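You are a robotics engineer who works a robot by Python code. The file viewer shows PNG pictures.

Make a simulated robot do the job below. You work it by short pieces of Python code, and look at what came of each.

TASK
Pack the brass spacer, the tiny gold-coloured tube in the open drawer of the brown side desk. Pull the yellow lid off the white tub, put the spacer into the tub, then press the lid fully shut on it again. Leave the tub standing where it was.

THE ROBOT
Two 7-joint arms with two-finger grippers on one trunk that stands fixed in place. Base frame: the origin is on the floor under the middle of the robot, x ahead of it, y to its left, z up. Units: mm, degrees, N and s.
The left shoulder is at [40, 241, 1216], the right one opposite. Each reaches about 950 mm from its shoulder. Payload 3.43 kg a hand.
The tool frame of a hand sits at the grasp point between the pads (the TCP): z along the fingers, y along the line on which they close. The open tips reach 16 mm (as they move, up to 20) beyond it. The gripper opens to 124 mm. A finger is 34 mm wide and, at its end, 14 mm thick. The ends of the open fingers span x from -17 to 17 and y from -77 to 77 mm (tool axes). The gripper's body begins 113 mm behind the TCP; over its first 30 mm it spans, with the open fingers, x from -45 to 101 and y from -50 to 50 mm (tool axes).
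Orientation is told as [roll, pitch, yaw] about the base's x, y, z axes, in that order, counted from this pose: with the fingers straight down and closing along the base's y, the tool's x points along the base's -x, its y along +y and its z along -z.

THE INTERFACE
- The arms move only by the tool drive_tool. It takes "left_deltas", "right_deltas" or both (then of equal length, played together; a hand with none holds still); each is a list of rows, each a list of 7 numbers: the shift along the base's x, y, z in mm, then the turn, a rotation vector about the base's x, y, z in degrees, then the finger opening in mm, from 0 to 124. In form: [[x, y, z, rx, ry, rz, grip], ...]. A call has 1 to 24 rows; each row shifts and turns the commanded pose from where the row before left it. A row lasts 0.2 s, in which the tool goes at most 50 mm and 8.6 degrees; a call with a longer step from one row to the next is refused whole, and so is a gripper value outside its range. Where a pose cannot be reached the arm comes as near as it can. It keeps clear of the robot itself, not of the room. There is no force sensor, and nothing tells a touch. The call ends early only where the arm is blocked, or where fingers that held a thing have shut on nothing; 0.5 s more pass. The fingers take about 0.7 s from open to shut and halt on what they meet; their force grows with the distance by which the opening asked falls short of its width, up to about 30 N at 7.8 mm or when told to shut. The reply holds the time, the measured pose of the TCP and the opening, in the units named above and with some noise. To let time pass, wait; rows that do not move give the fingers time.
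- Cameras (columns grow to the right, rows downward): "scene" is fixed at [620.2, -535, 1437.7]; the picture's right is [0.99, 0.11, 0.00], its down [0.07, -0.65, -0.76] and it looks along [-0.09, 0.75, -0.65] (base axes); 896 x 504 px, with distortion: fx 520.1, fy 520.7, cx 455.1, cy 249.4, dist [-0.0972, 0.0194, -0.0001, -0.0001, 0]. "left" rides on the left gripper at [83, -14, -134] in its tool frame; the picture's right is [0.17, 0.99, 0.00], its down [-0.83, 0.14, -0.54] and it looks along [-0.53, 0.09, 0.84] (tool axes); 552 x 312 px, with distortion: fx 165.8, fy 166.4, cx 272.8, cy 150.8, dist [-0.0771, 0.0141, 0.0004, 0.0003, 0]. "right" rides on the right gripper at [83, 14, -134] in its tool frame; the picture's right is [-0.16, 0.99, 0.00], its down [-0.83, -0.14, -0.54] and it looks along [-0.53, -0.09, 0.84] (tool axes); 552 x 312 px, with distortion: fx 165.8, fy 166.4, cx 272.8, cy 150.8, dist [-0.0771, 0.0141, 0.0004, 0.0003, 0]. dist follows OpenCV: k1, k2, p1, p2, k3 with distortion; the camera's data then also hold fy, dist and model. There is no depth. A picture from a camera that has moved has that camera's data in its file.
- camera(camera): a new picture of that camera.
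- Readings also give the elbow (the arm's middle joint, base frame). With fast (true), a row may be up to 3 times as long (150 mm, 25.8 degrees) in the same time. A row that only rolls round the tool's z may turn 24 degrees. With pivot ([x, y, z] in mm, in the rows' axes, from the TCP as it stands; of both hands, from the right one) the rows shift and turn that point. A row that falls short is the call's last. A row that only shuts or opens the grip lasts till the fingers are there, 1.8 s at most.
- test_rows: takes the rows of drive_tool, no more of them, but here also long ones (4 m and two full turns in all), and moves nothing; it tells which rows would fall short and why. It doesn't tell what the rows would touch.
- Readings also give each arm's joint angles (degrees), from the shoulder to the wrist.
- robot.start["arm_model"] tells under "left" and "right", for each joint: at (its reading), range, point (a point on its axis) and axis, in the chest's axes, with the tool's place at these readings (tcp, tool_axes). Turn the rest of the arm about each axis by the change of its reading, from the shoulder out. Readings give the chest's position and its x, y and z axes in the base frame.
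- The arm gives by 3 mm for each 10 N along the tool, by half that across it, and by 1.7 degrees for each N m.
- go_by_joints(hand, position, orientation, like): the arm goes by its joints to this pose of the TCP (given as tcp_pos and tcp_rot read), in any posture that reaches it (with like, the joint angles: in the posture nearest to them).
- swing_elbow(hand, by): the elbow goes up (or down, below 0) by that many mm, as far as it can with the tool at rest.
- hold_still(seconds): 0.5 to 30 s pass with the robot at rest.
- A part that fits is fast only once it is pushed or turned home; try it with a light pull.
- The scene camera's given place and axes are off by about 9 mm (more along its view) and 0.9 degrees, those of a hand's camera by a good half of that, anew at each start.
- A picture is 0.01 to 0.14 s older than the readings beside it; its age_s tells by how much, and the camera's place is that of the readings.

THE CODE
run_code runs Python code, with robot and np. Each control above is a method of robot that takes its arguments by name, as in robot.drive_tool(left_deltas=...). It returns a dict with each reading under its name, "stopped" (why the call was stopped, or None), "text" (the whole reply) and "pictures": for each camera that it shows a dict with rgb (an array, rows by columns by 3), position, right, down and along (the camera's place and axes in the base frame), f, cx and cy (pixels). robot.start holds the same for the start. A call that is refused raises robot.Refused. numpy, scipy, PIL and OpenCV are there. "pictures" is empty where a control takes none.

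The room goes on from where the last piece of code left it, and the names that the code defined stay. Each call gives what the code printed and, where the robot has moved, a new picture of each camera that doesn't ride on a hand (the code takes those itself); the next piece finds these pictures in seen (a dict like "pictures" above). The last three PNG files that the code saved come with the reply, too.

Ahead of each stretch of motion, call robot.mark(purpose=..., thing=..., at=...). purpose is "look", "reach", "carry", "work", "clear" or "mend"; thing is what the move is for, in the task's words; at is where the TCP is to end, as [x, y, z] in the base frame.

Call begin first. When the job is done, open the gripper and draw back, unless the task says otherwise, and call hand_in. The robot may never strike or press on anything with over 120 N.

Request:
begin()

```text
The code runs in /workdir/runs/start0.
time_s: 0.0
left_tcp_pos: [349.5, 225.3, 1173.8]
left_tcp_rot: [-0.1, 0.2, 7.8]
left_grip_width: 123.7
left_joint angles: [111.5, 55.5, -76.2, 126.7, -111.2, 135.8, -145.9]
left_elbow: [250.7, 526.2, 1307.1]
right_tcp_pos: [399.8, -116.0, 1075.0]
right_tcp_rot: [0.0, 0.0, 7.6]
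right_grip_width: 124.1
right_joint angles: [109.9, 38.0, -94.1, 121.9, -106.8, 107.7, -138.9]
right_elbow: [329.3, -441.0, 1319.2]
chest position: [-0.3, 0.2, 1215.4]
chest axes: [[1.0, 0.0, 0.0], [0.0, 1.0, 0.0], [0.0, 0.0, 1.0]]
at 0 s; pictures: scene
```

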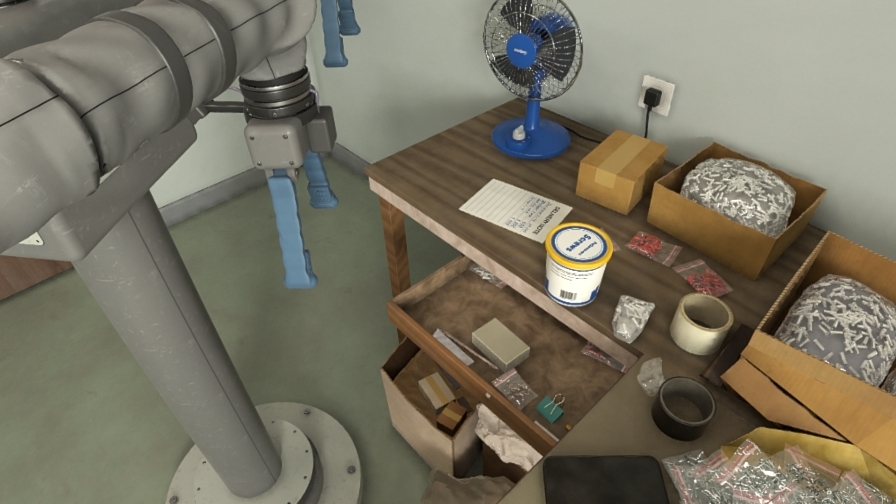

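```python
from PIL import Image
import cv2, json
print(robot.start.keys())
P={}
for c in ['scene','left','right']:
    r=robot.camera(camera=c); p=r['pictures'][c]; P[c]=p
    print(c,{k:v for k,v in p.items() if k!='rgb'})
def save(a,name,s=1,box=None):
    im=Image.fromarray(a)
    if box: im=im.crop(box)
    im=im.resize((int(im.width*s),int(im.height*s)),Image.LANCZOS); im.save(name)
save(P['scene']['rgb'],'s.png',4,(380,200,700,480))
save(P['left']['rgb'],'l.png',2)
save(P['right']['rgb'],'r.png',2)
print(robot.start['arm_model'])
```

```text
dict_keys(['stopped', 'text', 'time_s', 'left_tcp_pos', 'left_tcp_rot', 'left_grip_width', 'left_joint angles', 'left_elbow', 'right_tcp_pos', 'right_tcp_rot', 'right_grip_width', 'right_joint angles', 'right_elbow', 'chest position', 'chest axes', 'pictures', 'arm_model'])
scene {'position': array([ 620.2, -535. , 1437.7]), 'right': array([0.9935, 0.1143, 0.    ]), 'down': array([ 0.0746, -0.6485, -0.7575]), 'along': array([-0.0866,  0.7526, -0.6528]), 'f': 520.1, 'cx': 455.1, 'cy': 249.4, 'fy': 520.7, 'dist': array([-0.0972,  0.0194, -0.0001, -0.0001,  0.    ]), 'model': 'radial', 'age_s': 0.114}
left {'position': array([ 268.7,  202.5, 1309.5]), 'right': array([-0.2982,  0.9545, -0.0021]), 'down': array([0.8036, 0.2523, 0.539 ]), 'along': array([ 0.515 ,  0.1591, -0.8423]), 'f': 165.8, 'cx': 272.8, 'cy': 150.8, 'fy': 166.4, 'dist': array([-0.0771,  0.0141,  0.0004,  0.0003,  0.    ]), 'model': 'radial', 'age_s': 0.121}
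right {'position': array([ 315.4, -111.4, 1208.3]), 'right': array([0.032 , 0.9995, 0.0014]), 'down': array([ 0.8411, -0.0277,  0.5401]), 'along': array([ 0.5399, -0.0161, -0.8416]), 'f': 165.8, 'cx': 272.8, 'cy': 150.8, 'fy': 166.4, 'dist': array([-0.0771,  0.0141,  0.0004,  0.0003,  0.    ]), 'model': 'radial', 'age_s': 0.1}
{'left': {'at': [111.5, 55.54, -76.17, 126.71, -111.15, 135.83, -145.9], 'range': [[-66.0, 170.0], [-23.0, 147.0], [-147.0, 147.0], [2.0, 144.0], [-164.0, 164.0], [-164.0, 164.0], [-172.0, 172.0]], 'point': [[40.0, 168.3, 0.0], [40.0, 241.2, 0.0], [97.8, 331.9, 22.8], [253.3, 526.1, 92.1], [301.4, 437.1, 137.7], [349.4, 226.0, 203.2], [349.4, 225.8, 148.2]], 'axis': [[0.0, -1.0, 0.0], [-0.3665, 0.0, 0.9304], [-0.5264, -0.8246, -0.2074], [0.5392, -0.1352, -0.8312], [-0.2123, 0.9333, -0.2895], [0.3835, 0.7777, 0.4982], [0.0007, 0.0022, 1.0]], 'slides': [False, False, False, False, False, False, False], 'tcp': [349.3, 225.4, -41.8], 'tool_axes': [[-0.9907, -0.1364, 0.001], [-0.1363, 0.9907, -0.0021], [-0.0007, -0.0022, -1.0]]}, 'right': {'at': [109.85, 37.97, -94.13, 121.89, -106.84, 107.71, -138.89], 'range': [[-66.0, 170.0], [-23.0, 147.0], [-147.0, 147.0], [2.0, 144.0], [-164.0, 164.0], [-164.0, 164.0], [-172.0, 172.0]], 'point': [[40.0, -168.4, 0.0], [40.0, -241.3, 0.0], [121.5, -308.9, 29.4], [330.4, -442.0, 102.4], [372.7, -339.7, 109.5], [399.6, -115.1, 104.6], [399.6, -115.1, 49.6]], 'axis': [[0.0, -1.0, 0.0], [0.3396, 0.0, -0.9406], [0.7415, -0.6153, 0.2677], [-0.297, 0.0567, 0.9532], [0.1192, 0.9926, -0.022], [-0.6511, 0.571, -0.5001], [0.0, 0.0001, -1.0]], 'slides': [False, False, False, False, False, False, False], 'tcp': [399.6, -115.1, -140.4], 'tool_axes': [[-0.9911, -0.133, 0.0], [-0.133, 0.9911, 0.0001], [0.0, 0.0001, -1.0]]}}
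at 0 s; pictures: s.png, l.png, r.png
```

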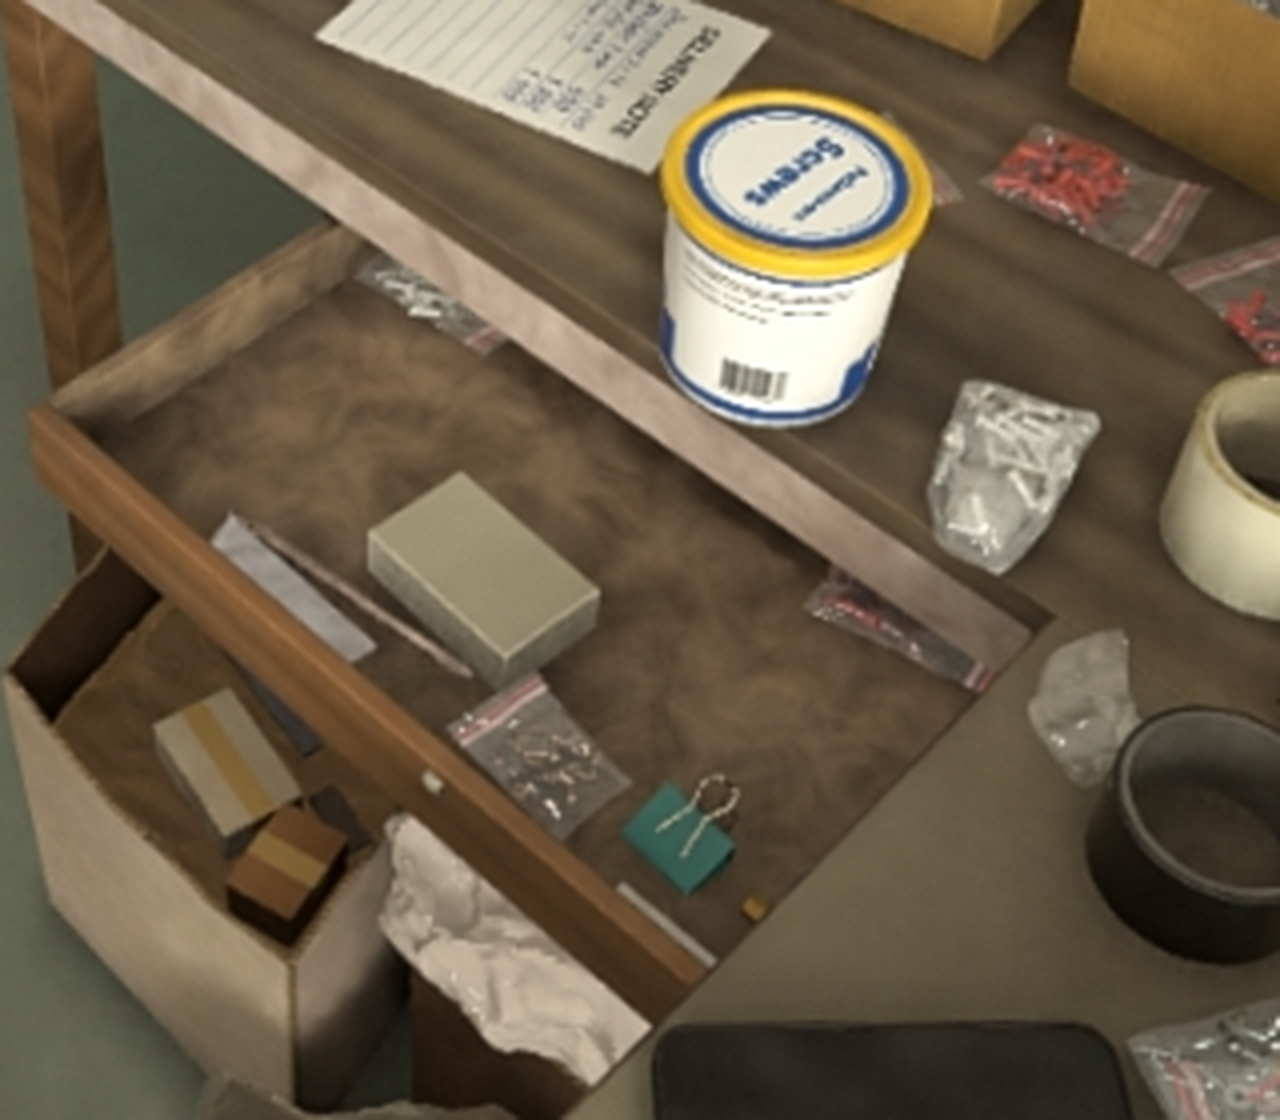

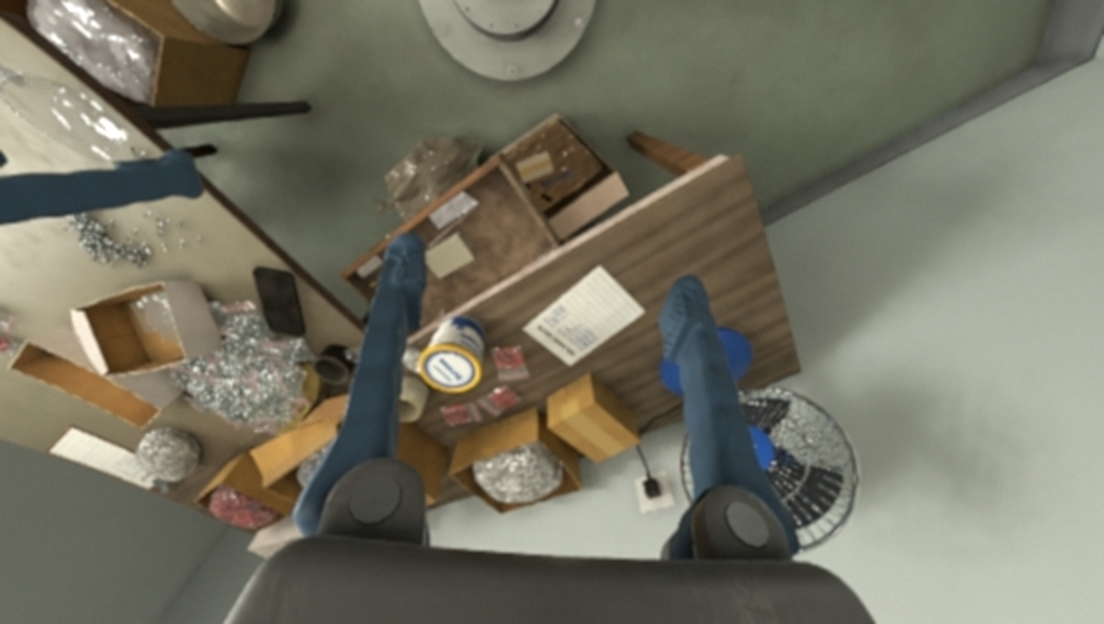

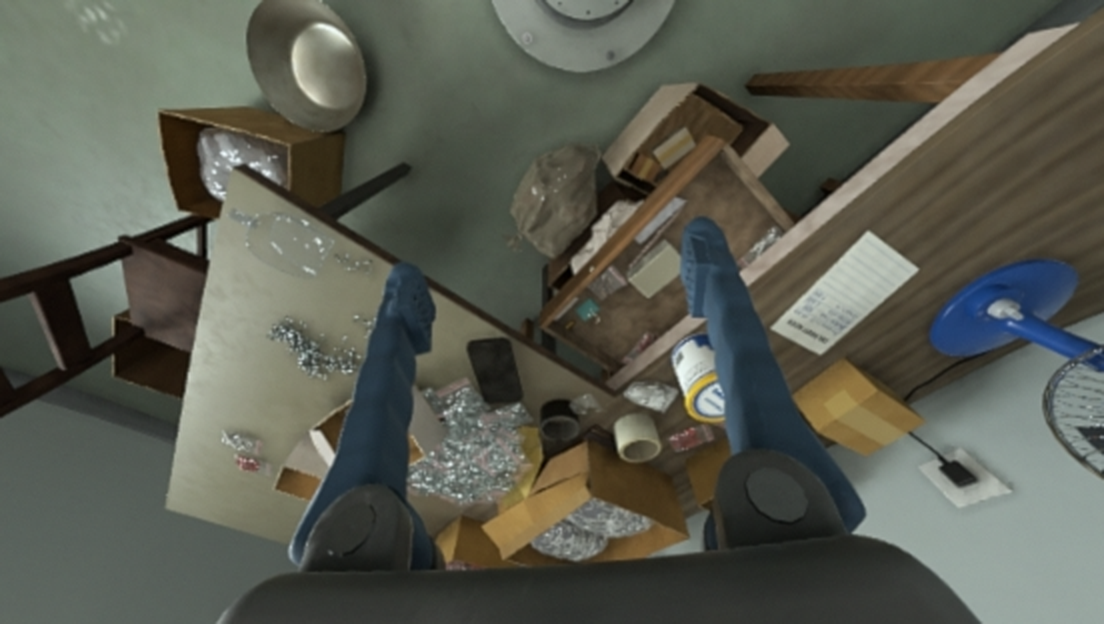

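```python
def Kd(p):
    return np.array([[p['f'],0,p['cx']],[0,p['fy'],p['cy']],[0,0,1.]]),np.array(p['dist'],float)
def Rm(p): return np.stack([p['right'],p['down'],p['along']],1)
def ray(p,uv):
    K,d=Kd(p)
    n=cv2.undistortPointsIter(np.array([[uv]],float),K,d,None,None,(cv2.TERM_CRITERIA_COUNT|cv2.TERM_CRITERIA_EPS,100,1e-10))[0,0]
    v=Rm(p)@np.array([n[0],n[1],1]); return np.array(p['position'],float),v/np.linalg.norm(v)
def proj(p,X):
    K,d=Kd(p); X=np.atleast_2d(X).astype(float)
    Xc=(X-p['position'])@Rm(p)
    return cv2.projectPoints(Xc,np.zeros(3),np.zeros(3),K,d)[0][:,0]
def atz(p,uv,z):
    o,v=ray(p,uv); return o+v*(z-o[2])/v[2]
def tri(*obs):
    A=np.zeros((3,3));b=np.zeros(3);rs=[]
    for p,uv in obs:
        o,v=ray(p,uv);M=np.eye(3)-np.outer(v,v);A+=M;b+=M@o;rs.append((o,M))
    X=np.linalg.solve(A,b)
    return X.round(1),[round(float(np.linalg.norm(M@(X-o))),1) for o,M in rs]
def zoom(p,name,box,s,marks=None,step=10):
    a=p['rgb'] if isinstance(p,dict) else p
    x0,y0,x1,y1=box
    im=np.array(Image.fromarray(a).crop(box).resize(((x1-x0)*s,(y1-y0)*s),Image.BICUBIC))
    for x in range((x0//step+1)*step,x1,step):
        X=int((x-x0+.5)*s); cv2.line(im,(X,0),(X,8),(255,0,0),1); cv2.putText(im,str(x),(X-12,20),0,.38,(255,255,0),1)
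    for y in range((y0//step+1)*step,y1,step):
        Y=int((y-y0+.5)*s); cv2.line(im,(0,Y),(8,Y),(255,0,0),1); cv2.putText(im,str(y),(10,Y+4),0,.38,(255,255,0),1)
    if marks is not None:
        for u,v in marks: cv2.circle(im,(int((u-x0+.5)*s),int((v-y0+.5)*s)),2,(255,0,255),-1)
    Image.fromarray(im).save(name)
zoom(P['scene'],'s.png',(520,205,660,325),8)
zoom(P['right'],'r.png',(255,120,395,235),8)
zoom(P['left'],'l.png',(160,100,300,215),8)
```

```text
at 0 s; pictures: s.png, r.png, l.png
```

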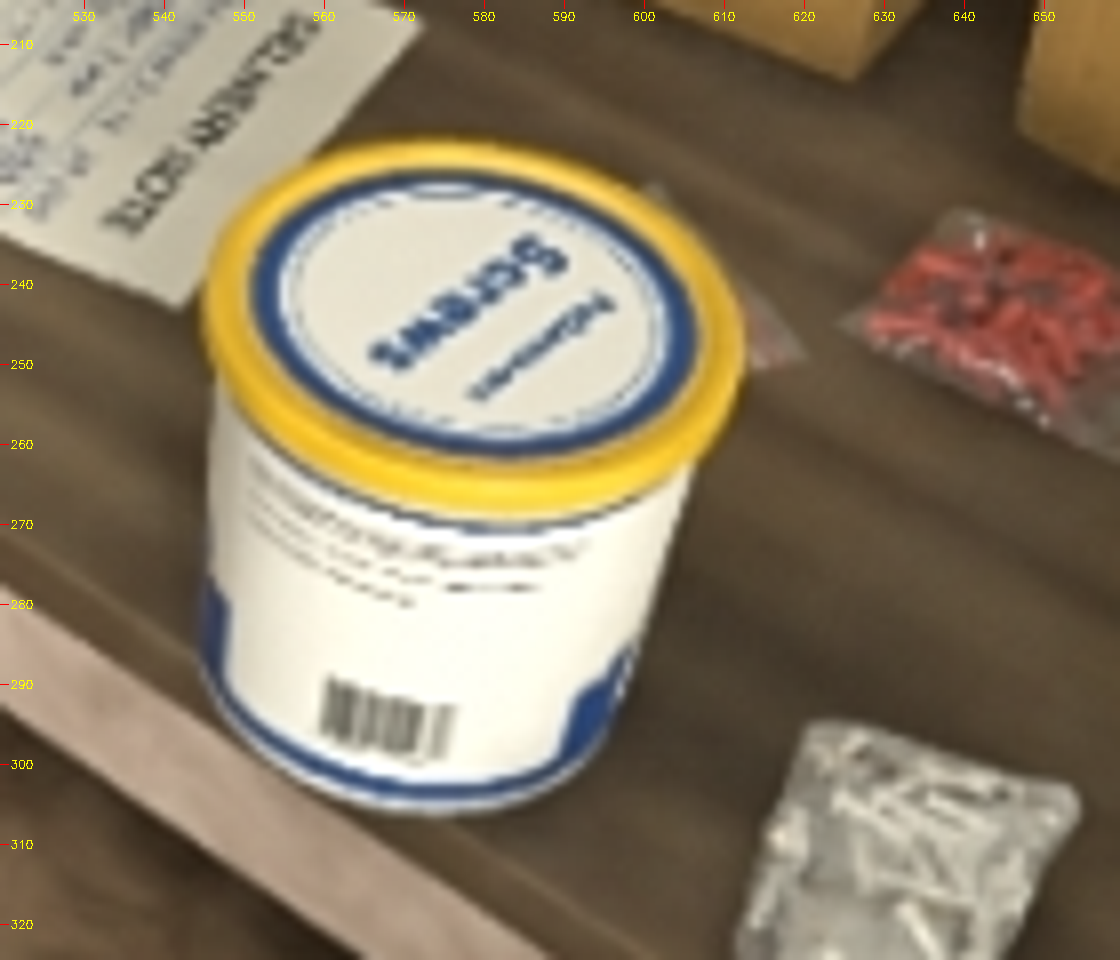

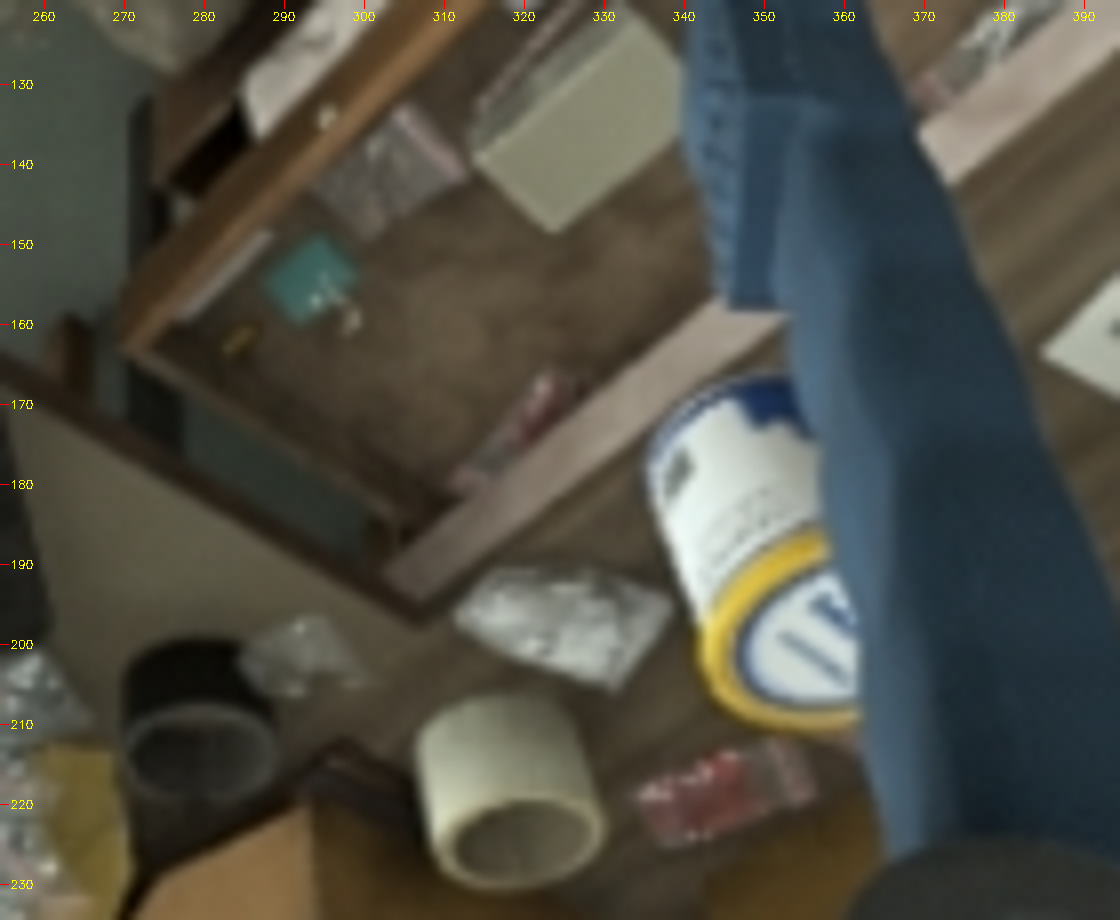

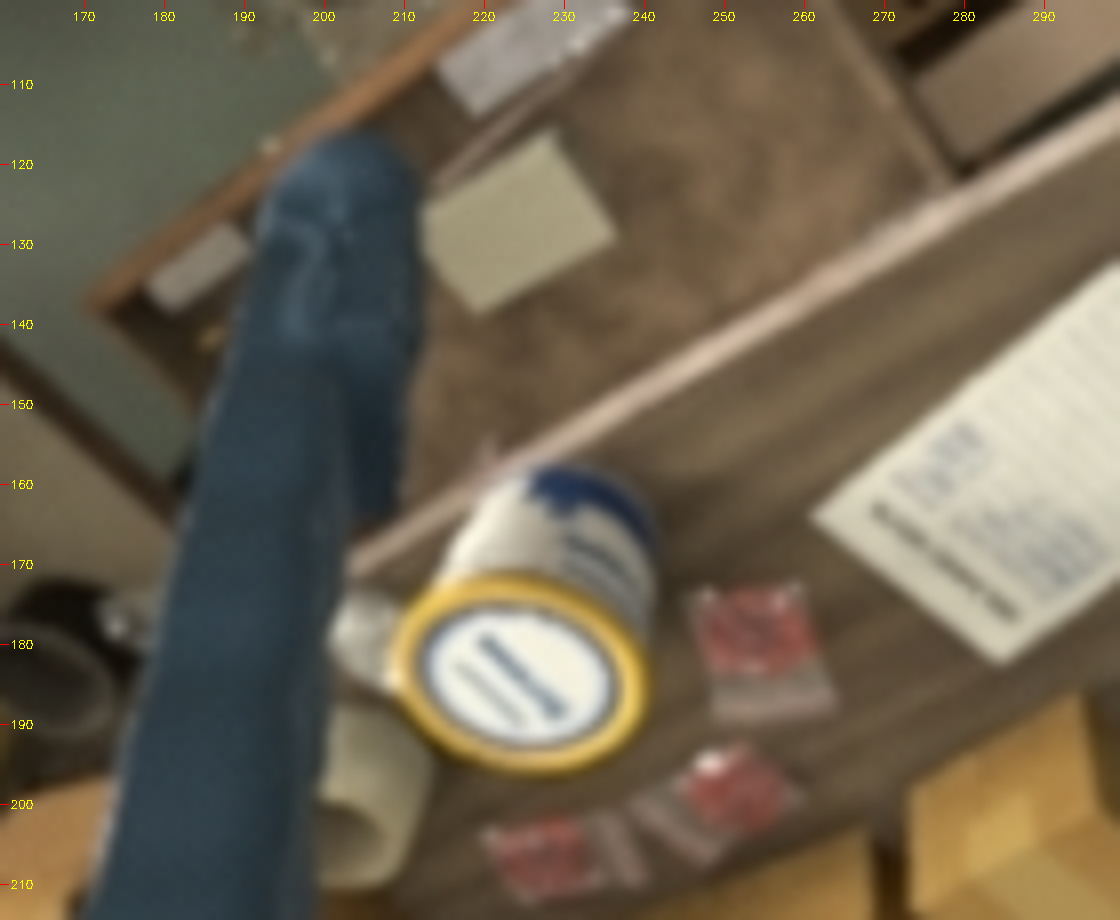

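```python
S,L,R=P['scene'],P['left'],P['right']
print('lid',tri((S,(578.6,243.3)),(L,(224.4,184))))
print('spacer',tri((S,(568.5,426.8)),(R,(284.3,162.2))),tri((S,(568.5,426.8)),(R,(284.3,162.2)),(L,(186,142))))
zoom(S,'s.png',(440,160,600,260),8)
zoom(R,'r.png',(340,100,500,235),8)
zoom(L,'l.png',(250,110,380,240),8)
```

```text
lid (array([747.9, 161.5, 860.4]), [8.1, 8.1])
spacer (array([749.6, -66.5, 642.9]), [13.2, 13.2]) (array([746.2, -70.6, 650.5]), [14.2, 12.9, 3.2])
at 0 s; pictures: s.png, r.png, l.png
```

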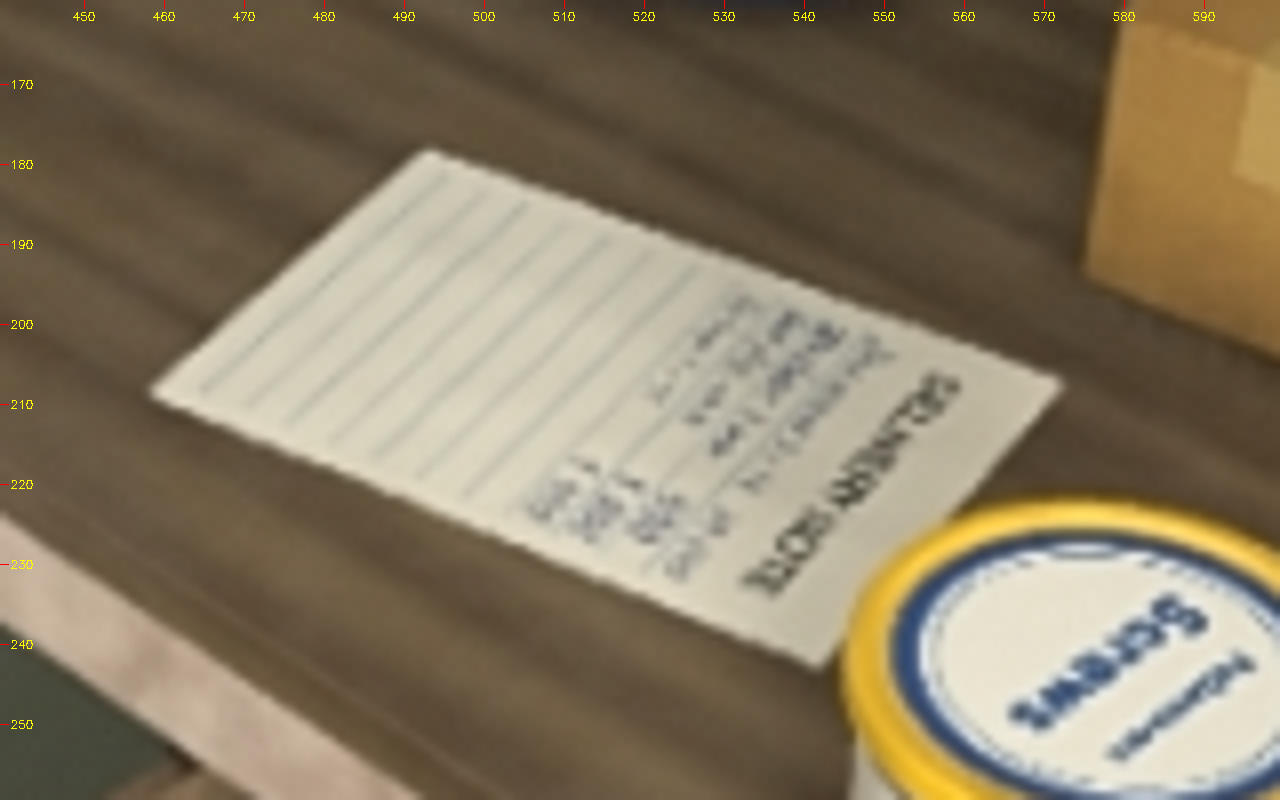

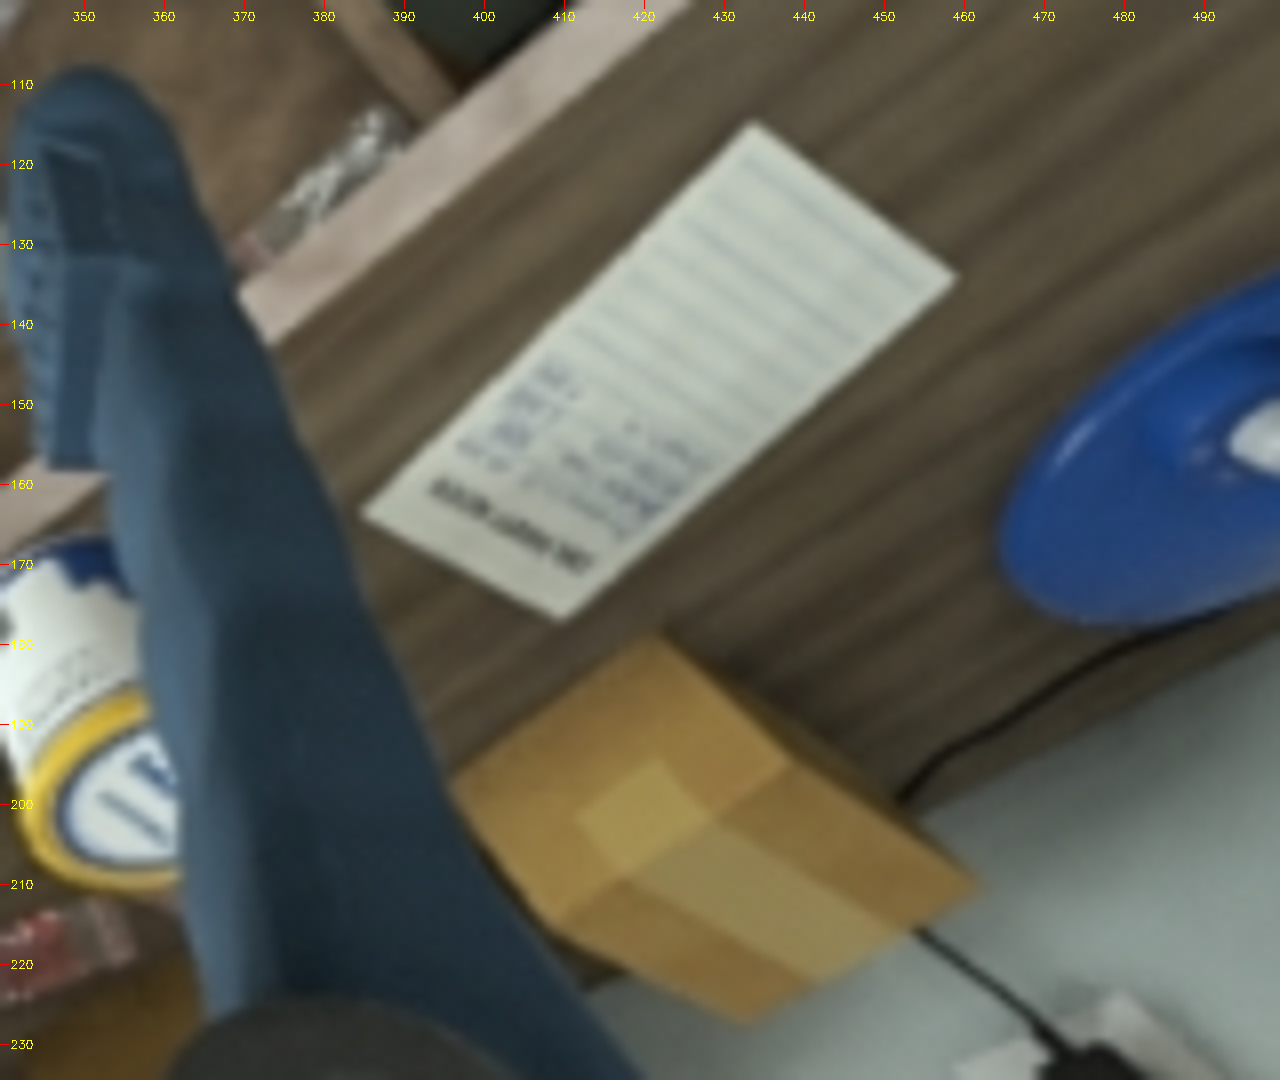

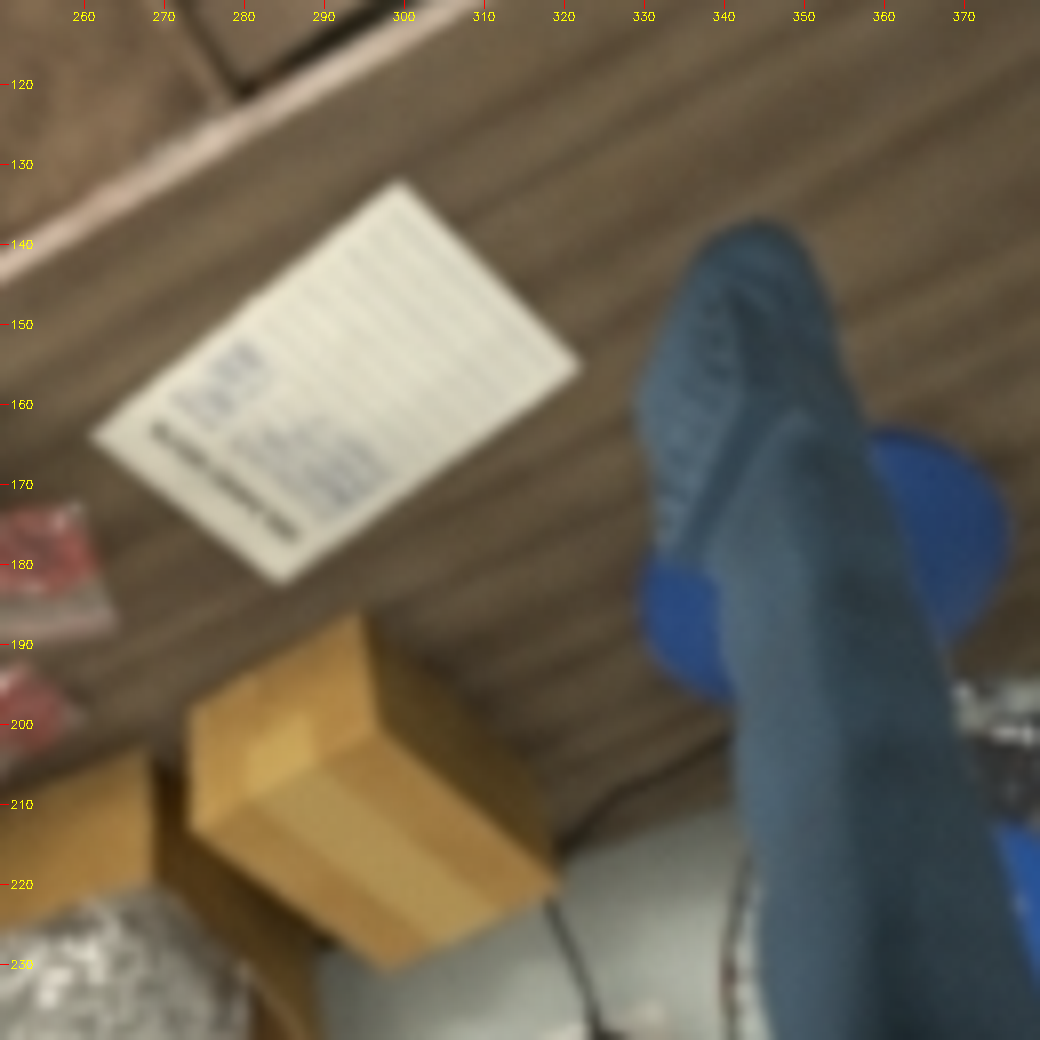

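```python
zoom(S,'s.png',(460,305,650,460),7)
zoom(S,'r.png',(350,140,500,340),6)
zoom(R,'l.png',(300,0,552,140),5)
```

```text
at 0 s; pictures: s.png, r.png, l.png
```

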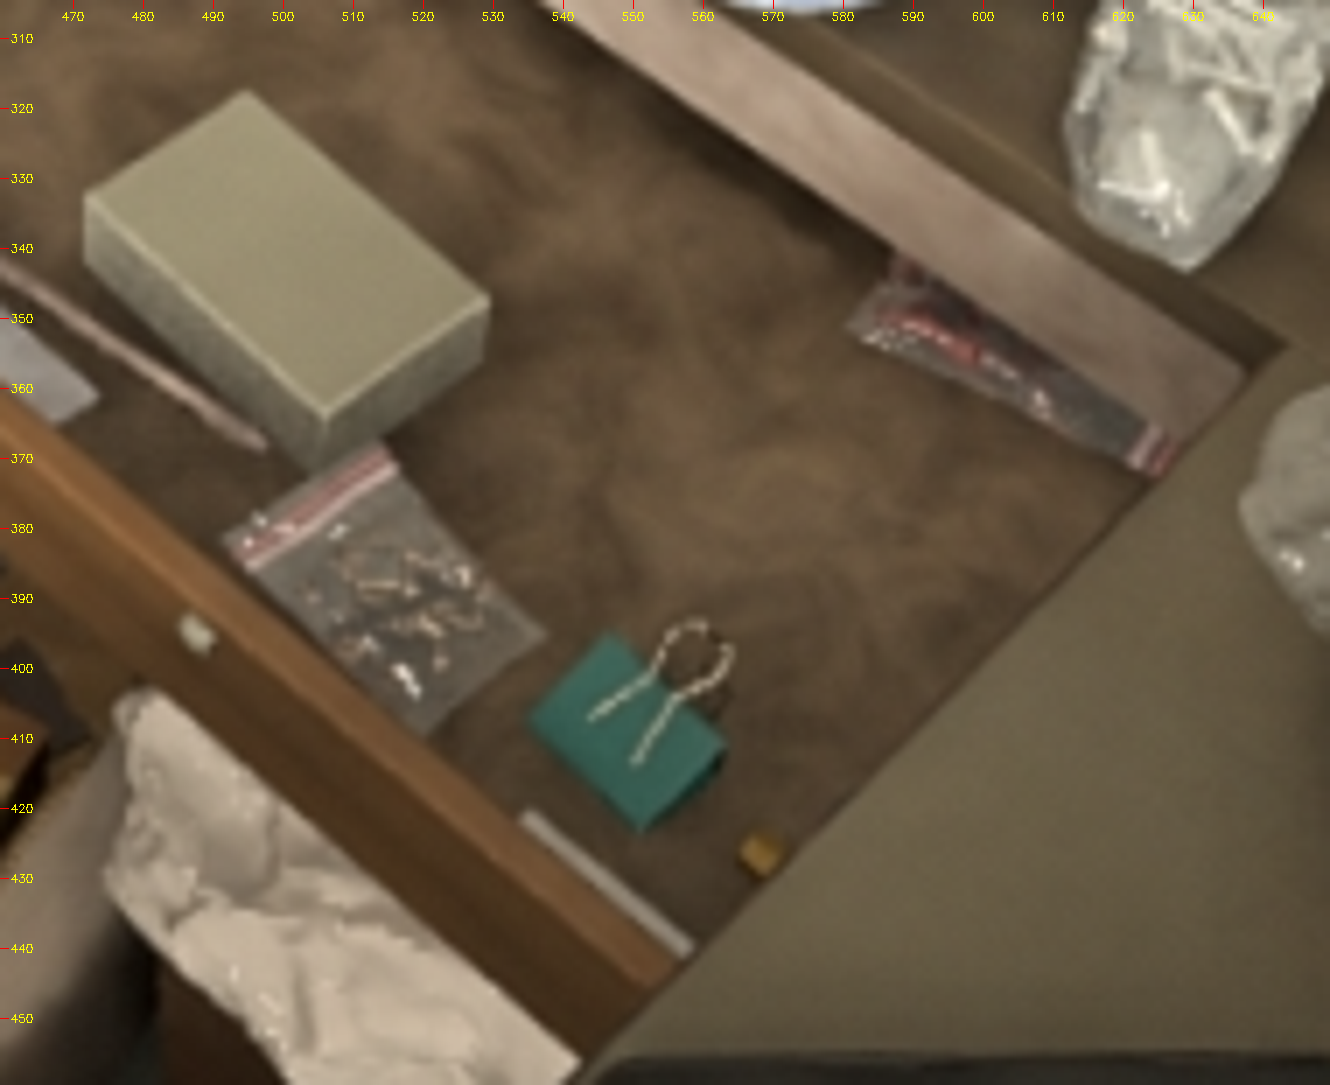

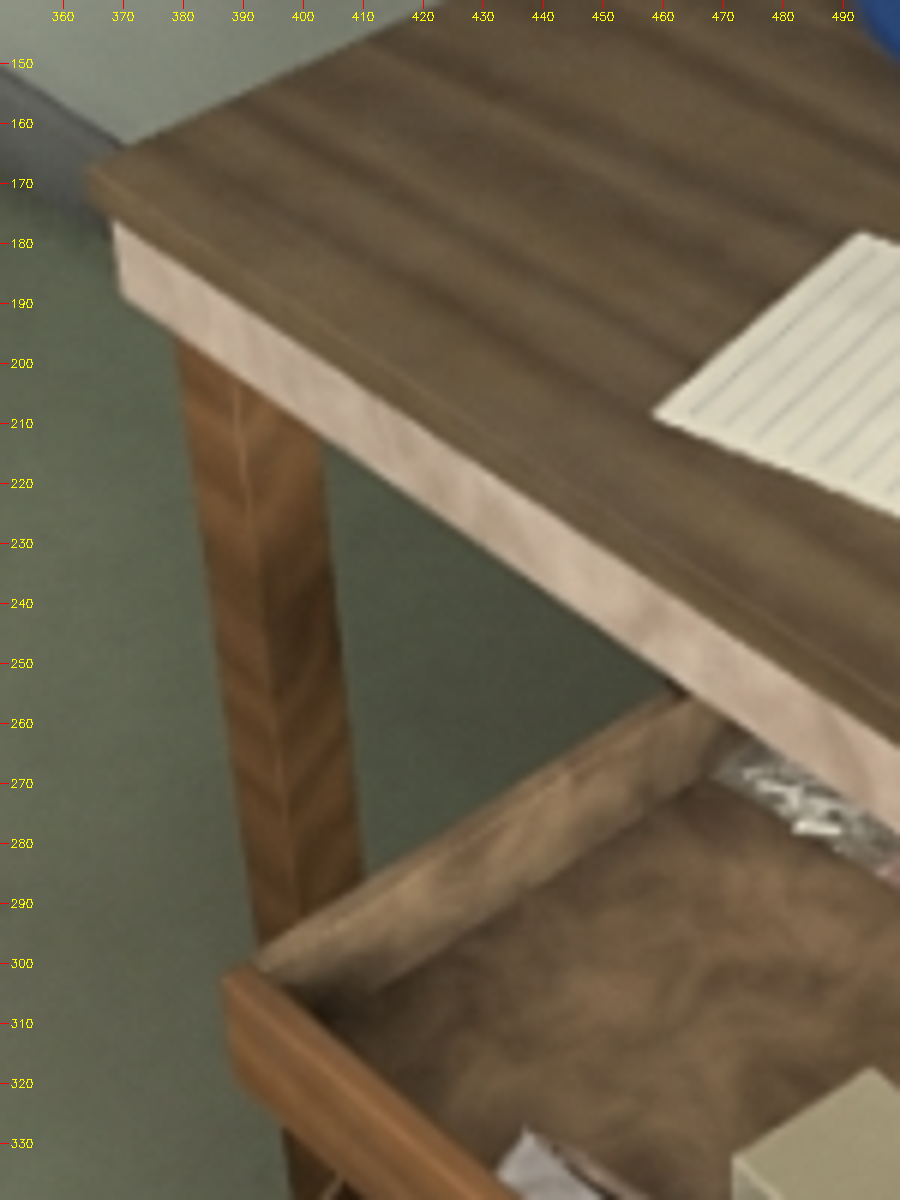

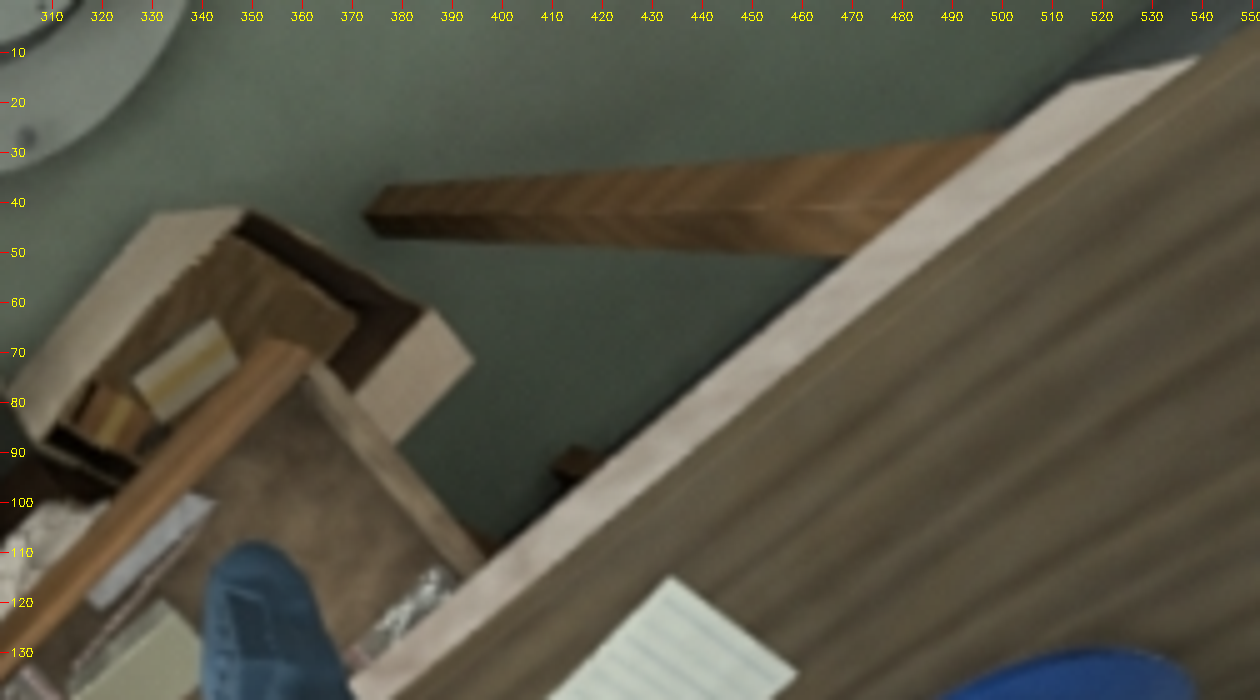

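```python
zoom(S,'s.png',(230,0,380,300),4,step=20)
zoom(S,'r.png',(160,380,380,504),5)
a=np.vstack([R['rgb'][0:50,235:345],L['rgb'][0:50,200:310]])
zoom(a,'l.png',(0,0,110,100),10)
```

```text
at 0 s; pictures: s.png, r.png, l.png
```

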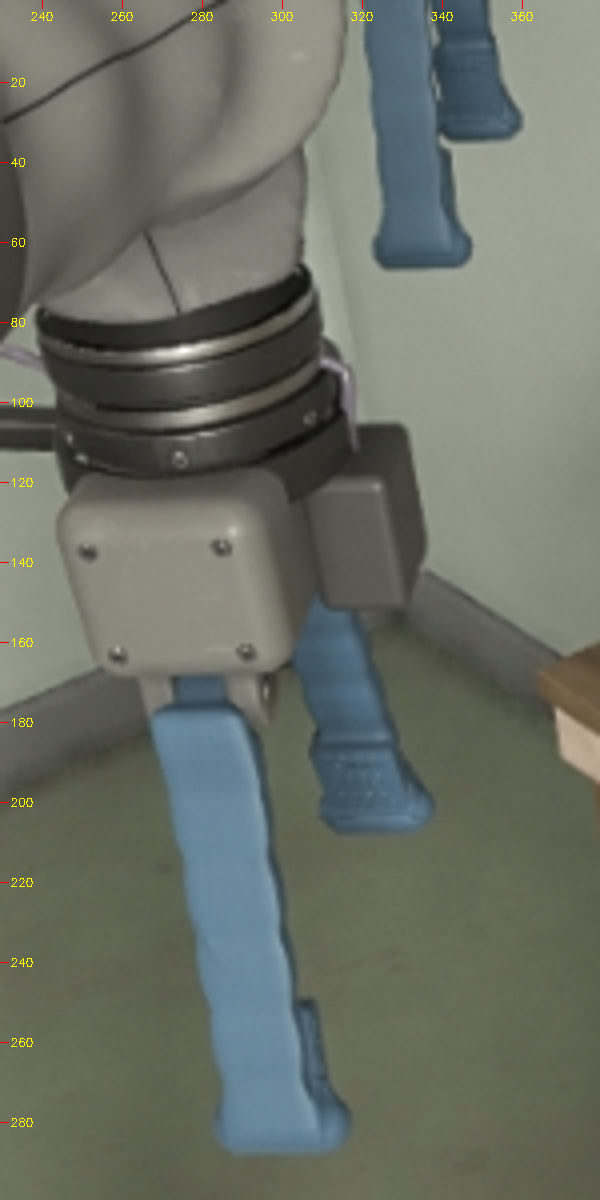

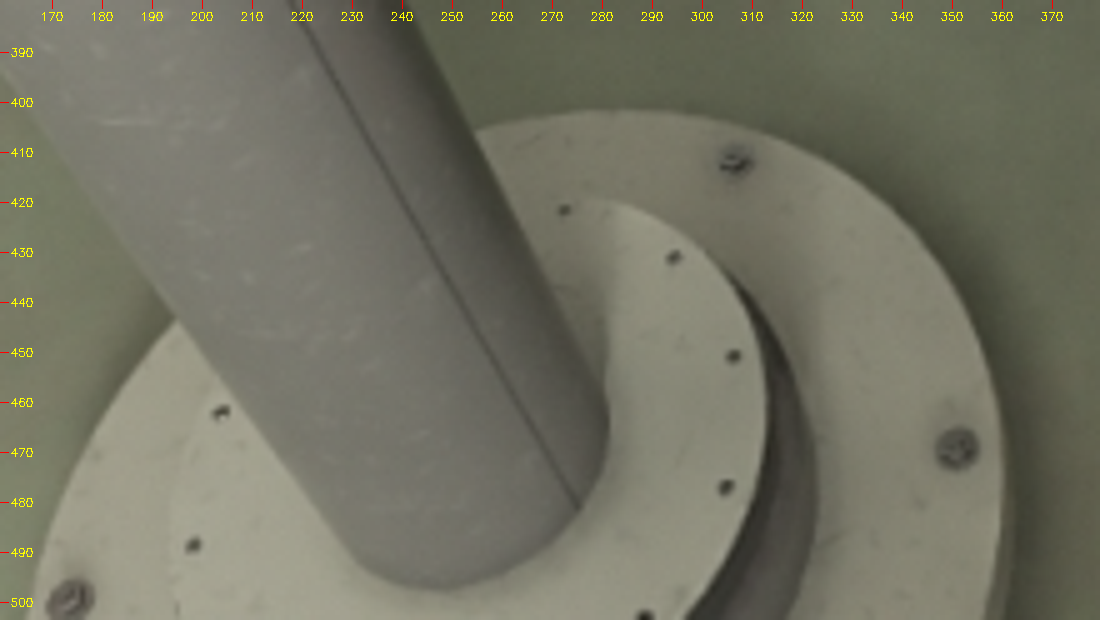

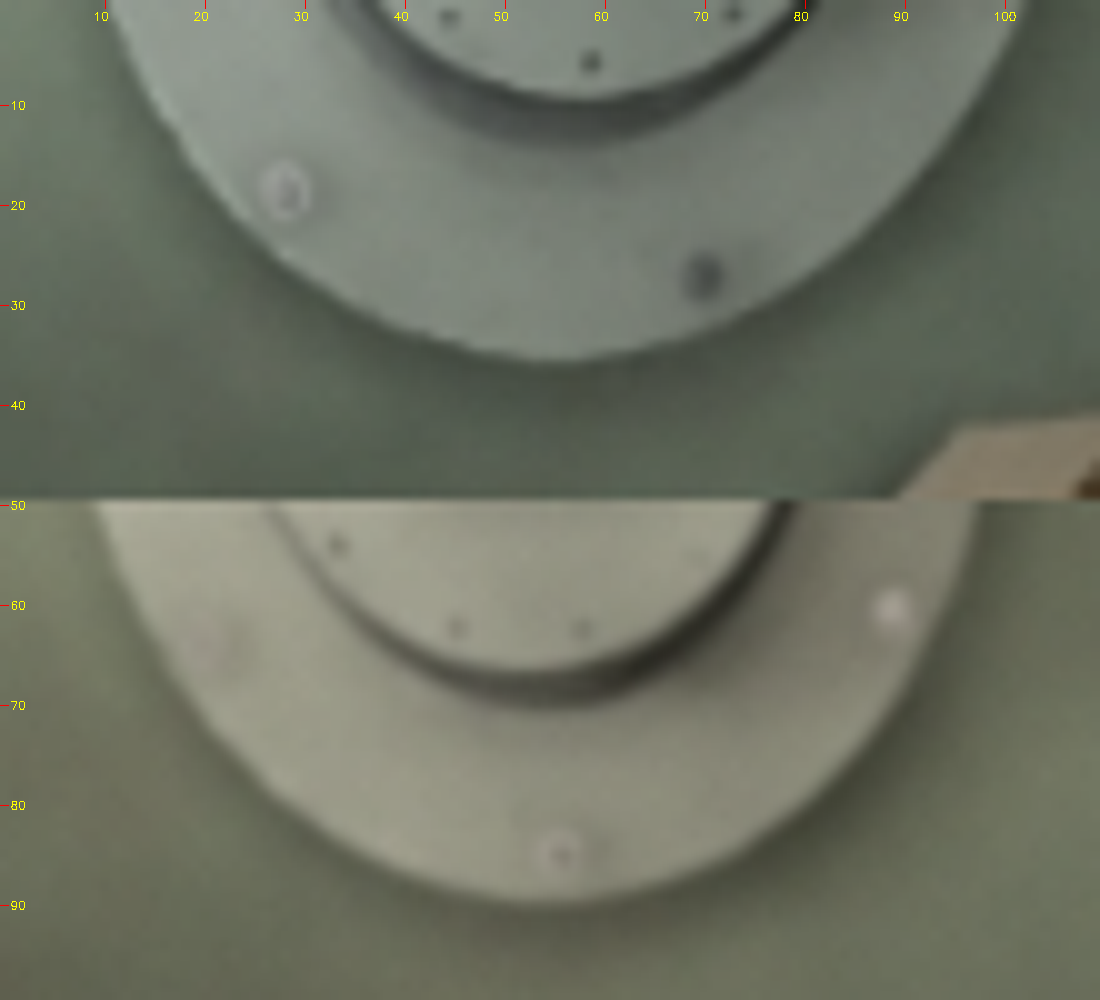

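```python
from scipy.spatial.transform import Rotation as Rot
from scipy.optimize import least_squares
R0=np.diag([-1.,1,-1])
def rpy2R(r): return Rot.from_euler('xyz',r,degrees=True).as_matrix()@R0
def R2rpy(M): return Rot.from_matrix(M@R0.T).as_euler('xyz',degrees=True)
st=robot.start
def pose(r,h): return np.array(r[h+'_tcp_pos'],float),rpy2R(r[h+'_tcp_rot'])
for c in P: P[c]['cam']=c
PIC={'S':S,'L0':L,'R0':R}
OFF={c:np.zeros(6) for c in P}
def cor(p,off=None):
    o=(off or OFF)[p['cam']]; q=dict(p); M=Rm(p)
    M=Rot.from_matrix(M).as_matrix()
    q['position']=np.array(p['position'])+M@o[:3]
    M2=M@Rot.from_rotvec(np.radians(o[3:])).as_matrix()
    q['right'],q['down'],q['along']=M2.T
    return q
LM={
'pA':{'S':(458.2,208.5),'R0':(433.7,114.3),'L0':(299.2,131.7)},
'pB':{'S':(492.7,177.8),'R0':(459.5,134.2),'L0':(322.3,155.3)},
'pC':{'S':(572.7,207.2),'R0':(409.8,177.4),'L0':(284.6,182.8)},
'pD':{'S':(542.3,243.3),'R0':(384.3,163.8),'L0':(260.5,164)},
'g1':{'S':(494.7,317.3),'L0':(236.6,129.3)},
'g2':{'S':(529.6,347.3),'R0':(323.7,148.7),'L0':(219.5,139)},
'g3':{'S':(506,363.3),'R0':(313.6,139.5)},
'g4':{'S':(471.6,332.7),'L0':(228.3,116)},
'knob':{'S':(487.7,395),'R0':(295.4,134.2),'L0':(193.3,117.8)},
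'spacer':{'S':(568.3,426.6),'R0':(284.3,162.3),'L0':(186,142)},
'cb':{'S':(575.3,193.5),'R0':(421.3,178.3),'L0':(294.2,185.8)},
'apron':{'S':(369.8,188.7),'R0':(513.5,16.5)},
'lid':{'S':(578.6,243.3),'L0':(224.4,184)},
}
bolts=[('S',0,(351,469.2)),('S',1,(306.7,412)),('S',-2,(173.7,499)),('R0',0,(305,27.1)),('R0',-1,(263,18.5)),('L0',0,(255.7,34.8)),('L0',1,(288.6,10.3)),('L0',-1,(220,13.7))]
for n,k,uv in bolts: print(n,k,atz(PIC[n],uv,20).round())
sb=[('S',(272.5,421.5)),('S',(294.4,431)),('S',(306.3,450.8)),('S',(305,477)),('S',(203.8,462)),('S',(198.3,488.6)),('R0',(293.6,5.7)),('R0',(279.4,1.2)),('R0',(307.9,.9)),('L0',(233.3,3.9)),('L0',(245.3,12.4)),('L0',(257.8,12.5))]
for n,uv in sb:
    X=atz(PIC[n],uv,90); print(n,X.round(),np.degrees(np.arctan2(X[1],X[0])).round())
for h in ['left','right']:
    t,M=pose(st,h)
    print(h,proj(S,[t+M@np.array(x) for x in [(0,-75,16),(0,64,16)]]))
```

```text
S 0 [247. 116.  20.]
S 1 [ 63. 279.  20.]
S -2 [-222.  -41.   20.]
R0 0 [213.  85.  20.]
R0 -1 [ 164. -162.   20.]
L0 0 [232.  70.  20.]
L0 1 [ 42. 232.  20.]
L0 -1 [ 183. -175.   20.]
S [  0. 195.  90.] 90.0
S [ 75. 174.  90.] 67.0
S [128. 119.  90.] 43.0
S [148.  45.  90.] 17.0
S [-146.   46.   90.] 163.0
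S [-127.  -28.   90.] -167.0
R0 [120.   7.  90.] 3.0
R0 [ 99. -68.  90.] -35.0
R0 [101.  83.  90.] 39.0
L0 [119. -88.  90.] -36.0
L0 [140. -11.  90.] -4.0
L0 [119.  60.  90.] 27.0
left [[327.22226761  70.38488379]
 [342.0418521   37.87723616]]
right [[288.70153769 296.16643074]
 [314.00342694 214.07352824]]
at 0 s; pictures: none, as the robot has not moved
```

```python
sbk=[3,2,1,0,6,7,0,-1,1,-1,0,1]
FIX=[]  # (pic, X, uv, sigma)
for h,uvs in [('left',[(335.5,66),(349,34)]),('right',[(299.5,287),(324,207)])]:
    t,M=pose(st,h)
    for x,uv in zip([(0,-73,16),(0,65,16)],uvs): FIX.append(('S',t+M@np.array(x),uv,1.5))
SAMEZ=[['pA','pB','pC','pD','cb'],['g1','g2','g3','g4']]
SIG={}
def BA(verbose=True):
    global OFF,XL
    names=list(LM); cams=['scene','left','right']
    x0=np.concatenate([OFF[c] for c in cams]+[[245,18,20,145,0,90]]+[tri(*[(cor(PIC[k]),uv) for k,uv in LM[n].items()])[0] for n in names])
    def res(x,info=False):
        off={c:x[6*i:6*i+6] for i,c in enumerate(cams)}
        Q={k:cor(p,off) for k,p in PIC.items()}
        r=[];X={n:x[24+3*i:27+3*i] for i,n in enumerate(names)}
        r+=list(off['scene']/[6,6,10,.6,.6,.6])
        for c in cams[1:]: r+=list(off[c]/[3,3,5,.35,.35,.35])
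        b=x[18:24]
        for n,k,uv in bolts:
            a=np.radians(b[1]+60*k); r+=list((proj(Q[n],[b[0]*np.cos(a),b[0]*np.sin(a),b[2]])[0]-uv)/.6)
        for (n,uv),k in zip(sb,sbk):
            a=np.radians(b[4]+30*k); r+=list((proj(Q[n],[b[3]*np.cos(a),b[3]*np.sin(a),b[5]])[0]-uv)/.4)
        for n,Xf,uv,s in FIX:
            e=proj(Q[n],Xf)[0]-uv; r+=list(e/s)
            if info: print('fix',n,e.round(1))
        for n in names:
            es=[]
            for k,uv in LM[n].items():
                e=proj(Q[k],X[n])[0]-uv; r+=list(e/SIG.get(n,.5)); es.append((k,e.round(1).tolist()))
            if info: print(n,X[n].round(1),es)
        for g in SAMEZ:
            z=np.array([X[n][2] for n in g]); r+=list((z-z.mean())/.5)
        if info: return off,X,b
        return np.array(r)
    s=least_squares(res,x0,loss='soft_l1',f_scale=2)
    OFF,XL,b=res(s.x,True)
    C=np.linalg.inv(s.jac.T@s.jac); sd=np.sqrt(np.diag(C))
    for i,c in enumerate(cams): print(c,OFF[c].round(2),sd[6*i:6*i+6].round(2))
    print(b.round(1),s.cost)
    for n in ['spacer','lid']:
        if n in names: i=names.index(n); print(n,'sd',sd[24+3*i:27+3*i].round(1))
BA()
print(np.linalg.norm(XL['pA']-XL['pB']),np.linalg.norm(XL['pC']-XL['pB']))
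```

```text
fix S [ 0.6 -0.3]
fix S [1.4 0. ]
fix S [ 0.5 -0.4]
fix S [0.  0.4]
pA [501.5 376.9 749.8] [('S', [-0.5, -0.1]), ('R0', [-0.0, 0.4]), ('L0', [-0.1, 0.3])]
pB [570.3 506.6 749.9] [('S', [0.1, 0.1]), ('R0', [0.1, -0.2]), ('L0', [-0.0, -0.1])]
pC [755.4 408.  750. ] [('S', [0.3, -0.1]), ('R0', [0.1, -0.3]), ('L0', [-0.1, -0.5])]
pD [687.  277.4 749.8] [('S', [-0.1, -0.3]), ('R0', [-0.4, 0.3]), ('L0', [0.0, -0.1])]
g1 [602.4 144.2 662.4] [('S', [0.1, 0.1]), ('L0', [0.2, -0.4])]
g2 [672.1  77.5 662.3] [('S', [0.0, -0.2]), ('R0', [-0.0, 0.2]), ('L0', [-0.2, -0.3])]
g3 [630.1  35.2 662.4] [('S', [-0.1, 0.2]), ('R0', [0.5, 0.2])]
g4 [560.1 100.3 662.3] [('S', [-0.3, 0.1]), ('L0', [0.0, 1.1])]
knob [602.5 -38.3 667.7] [('S', [-0.1, -0.0]), ('R0', [-0.3, 0.1]), ('L0', [0.3, 0.2])]
spacer [741.  -74.6 650.9] [('S', [0.1, 0.0]), ('R0', [0.3, -0.0]), ('L0', [-0.2, -0.3])]
cb [763.3 460.2 750. ] [('S', [0.1, 0.4]), ('R0', [0.0, -0.2]), ('L0', [0.4, 0.2])]
apron [260.4 510.7 695.7] [('S', [0.1, -0.2]), ('R0', [-0.1, -0.1])]
lid [740.  157.9 854.7] [('S', [-0.0, 0.0]), ('L0', [0.0, 0.1])]
scene [ 1.83  6.23 -5.78 -0.27 -1.09  0.35] [2.25 2.59 4.37 0.19 0.2  0.2 ]
left [ 1.56  0.86  2.59  0.19 -0.15  0.24] [2.72 2.09 2.75 0.17 0.22 0.17]
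right [ 0.92  4.07  4.21 -0.32 -0.06 -0.09] [2.31 2.27 2.53 0.19 0.21 0.16]
[240.3  17.2  72.4 142.4   0.  147.3] 364.7566345438168
spacer sd [4.  2.4 4. ]
lid sd [3.3 3.1 2.6]
146.84099128354367 209.72498525926102
at 0 s; pictures: none, as the robot has not moved
```

```python
import inspect
for n,k,uv in bolts:
    X=atz(cor(PIC[n]),uv,72); print(n,k,X.round(),np.degrees(np.arctan2(X[1],X[0])).round(),np.hypot(*X[:2]).round())
for n,uv in sb:
    X=atz(cor(PIC[n]),uv,147); print(n,X.round(),np.degrees(np.arctan2(X[1],X[0])).round(),np.hypot(*X[:2]).round())
```

```text
S 0 [235.  71.  72.] 17.0 245.0
S 1 [ 54. 228.  72.] 77.0 235.0
S -2 [-221.  -82.   72.] -160.0 236.0
R0 0 [230.  74.  72.] 18.0 242.0
R0 -1 [ 183. -161.   72.] -41.0 244.0
L0 0 [230.  77.  72.] 19.0 243.0
L0 1 [ 50. 232.  72.] 78.0 238.0
L0 -1 [ 182. -158.   72.] -41.0 241.0
S [ -1. 143. 147.] 90.0 143.0
S [ 71. 124. 147.] 60.0 142.0
S [123.  71. 147.] 30.0 142.0
S [143.   0. 147.] 0.0 143.0
S [-142.   -0.  147.] -180.0 142.0
S [-123.  -71.  147.] -150.0 142.0
R0 [142.  -1. 147.] -0.0 142.0
R0 [122. -72. 147.] -31.0 141.0
R0 [123.  71. 147.] 30.0 142.0
L0 [123. -72. 147.] -30.0 142.0
L0 [143.   1. 147.] 0.0 143.0
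L0 [123.  69. 147.] 29.0 141.0
at 0 s; pictures: none, as the robot has not moved
```

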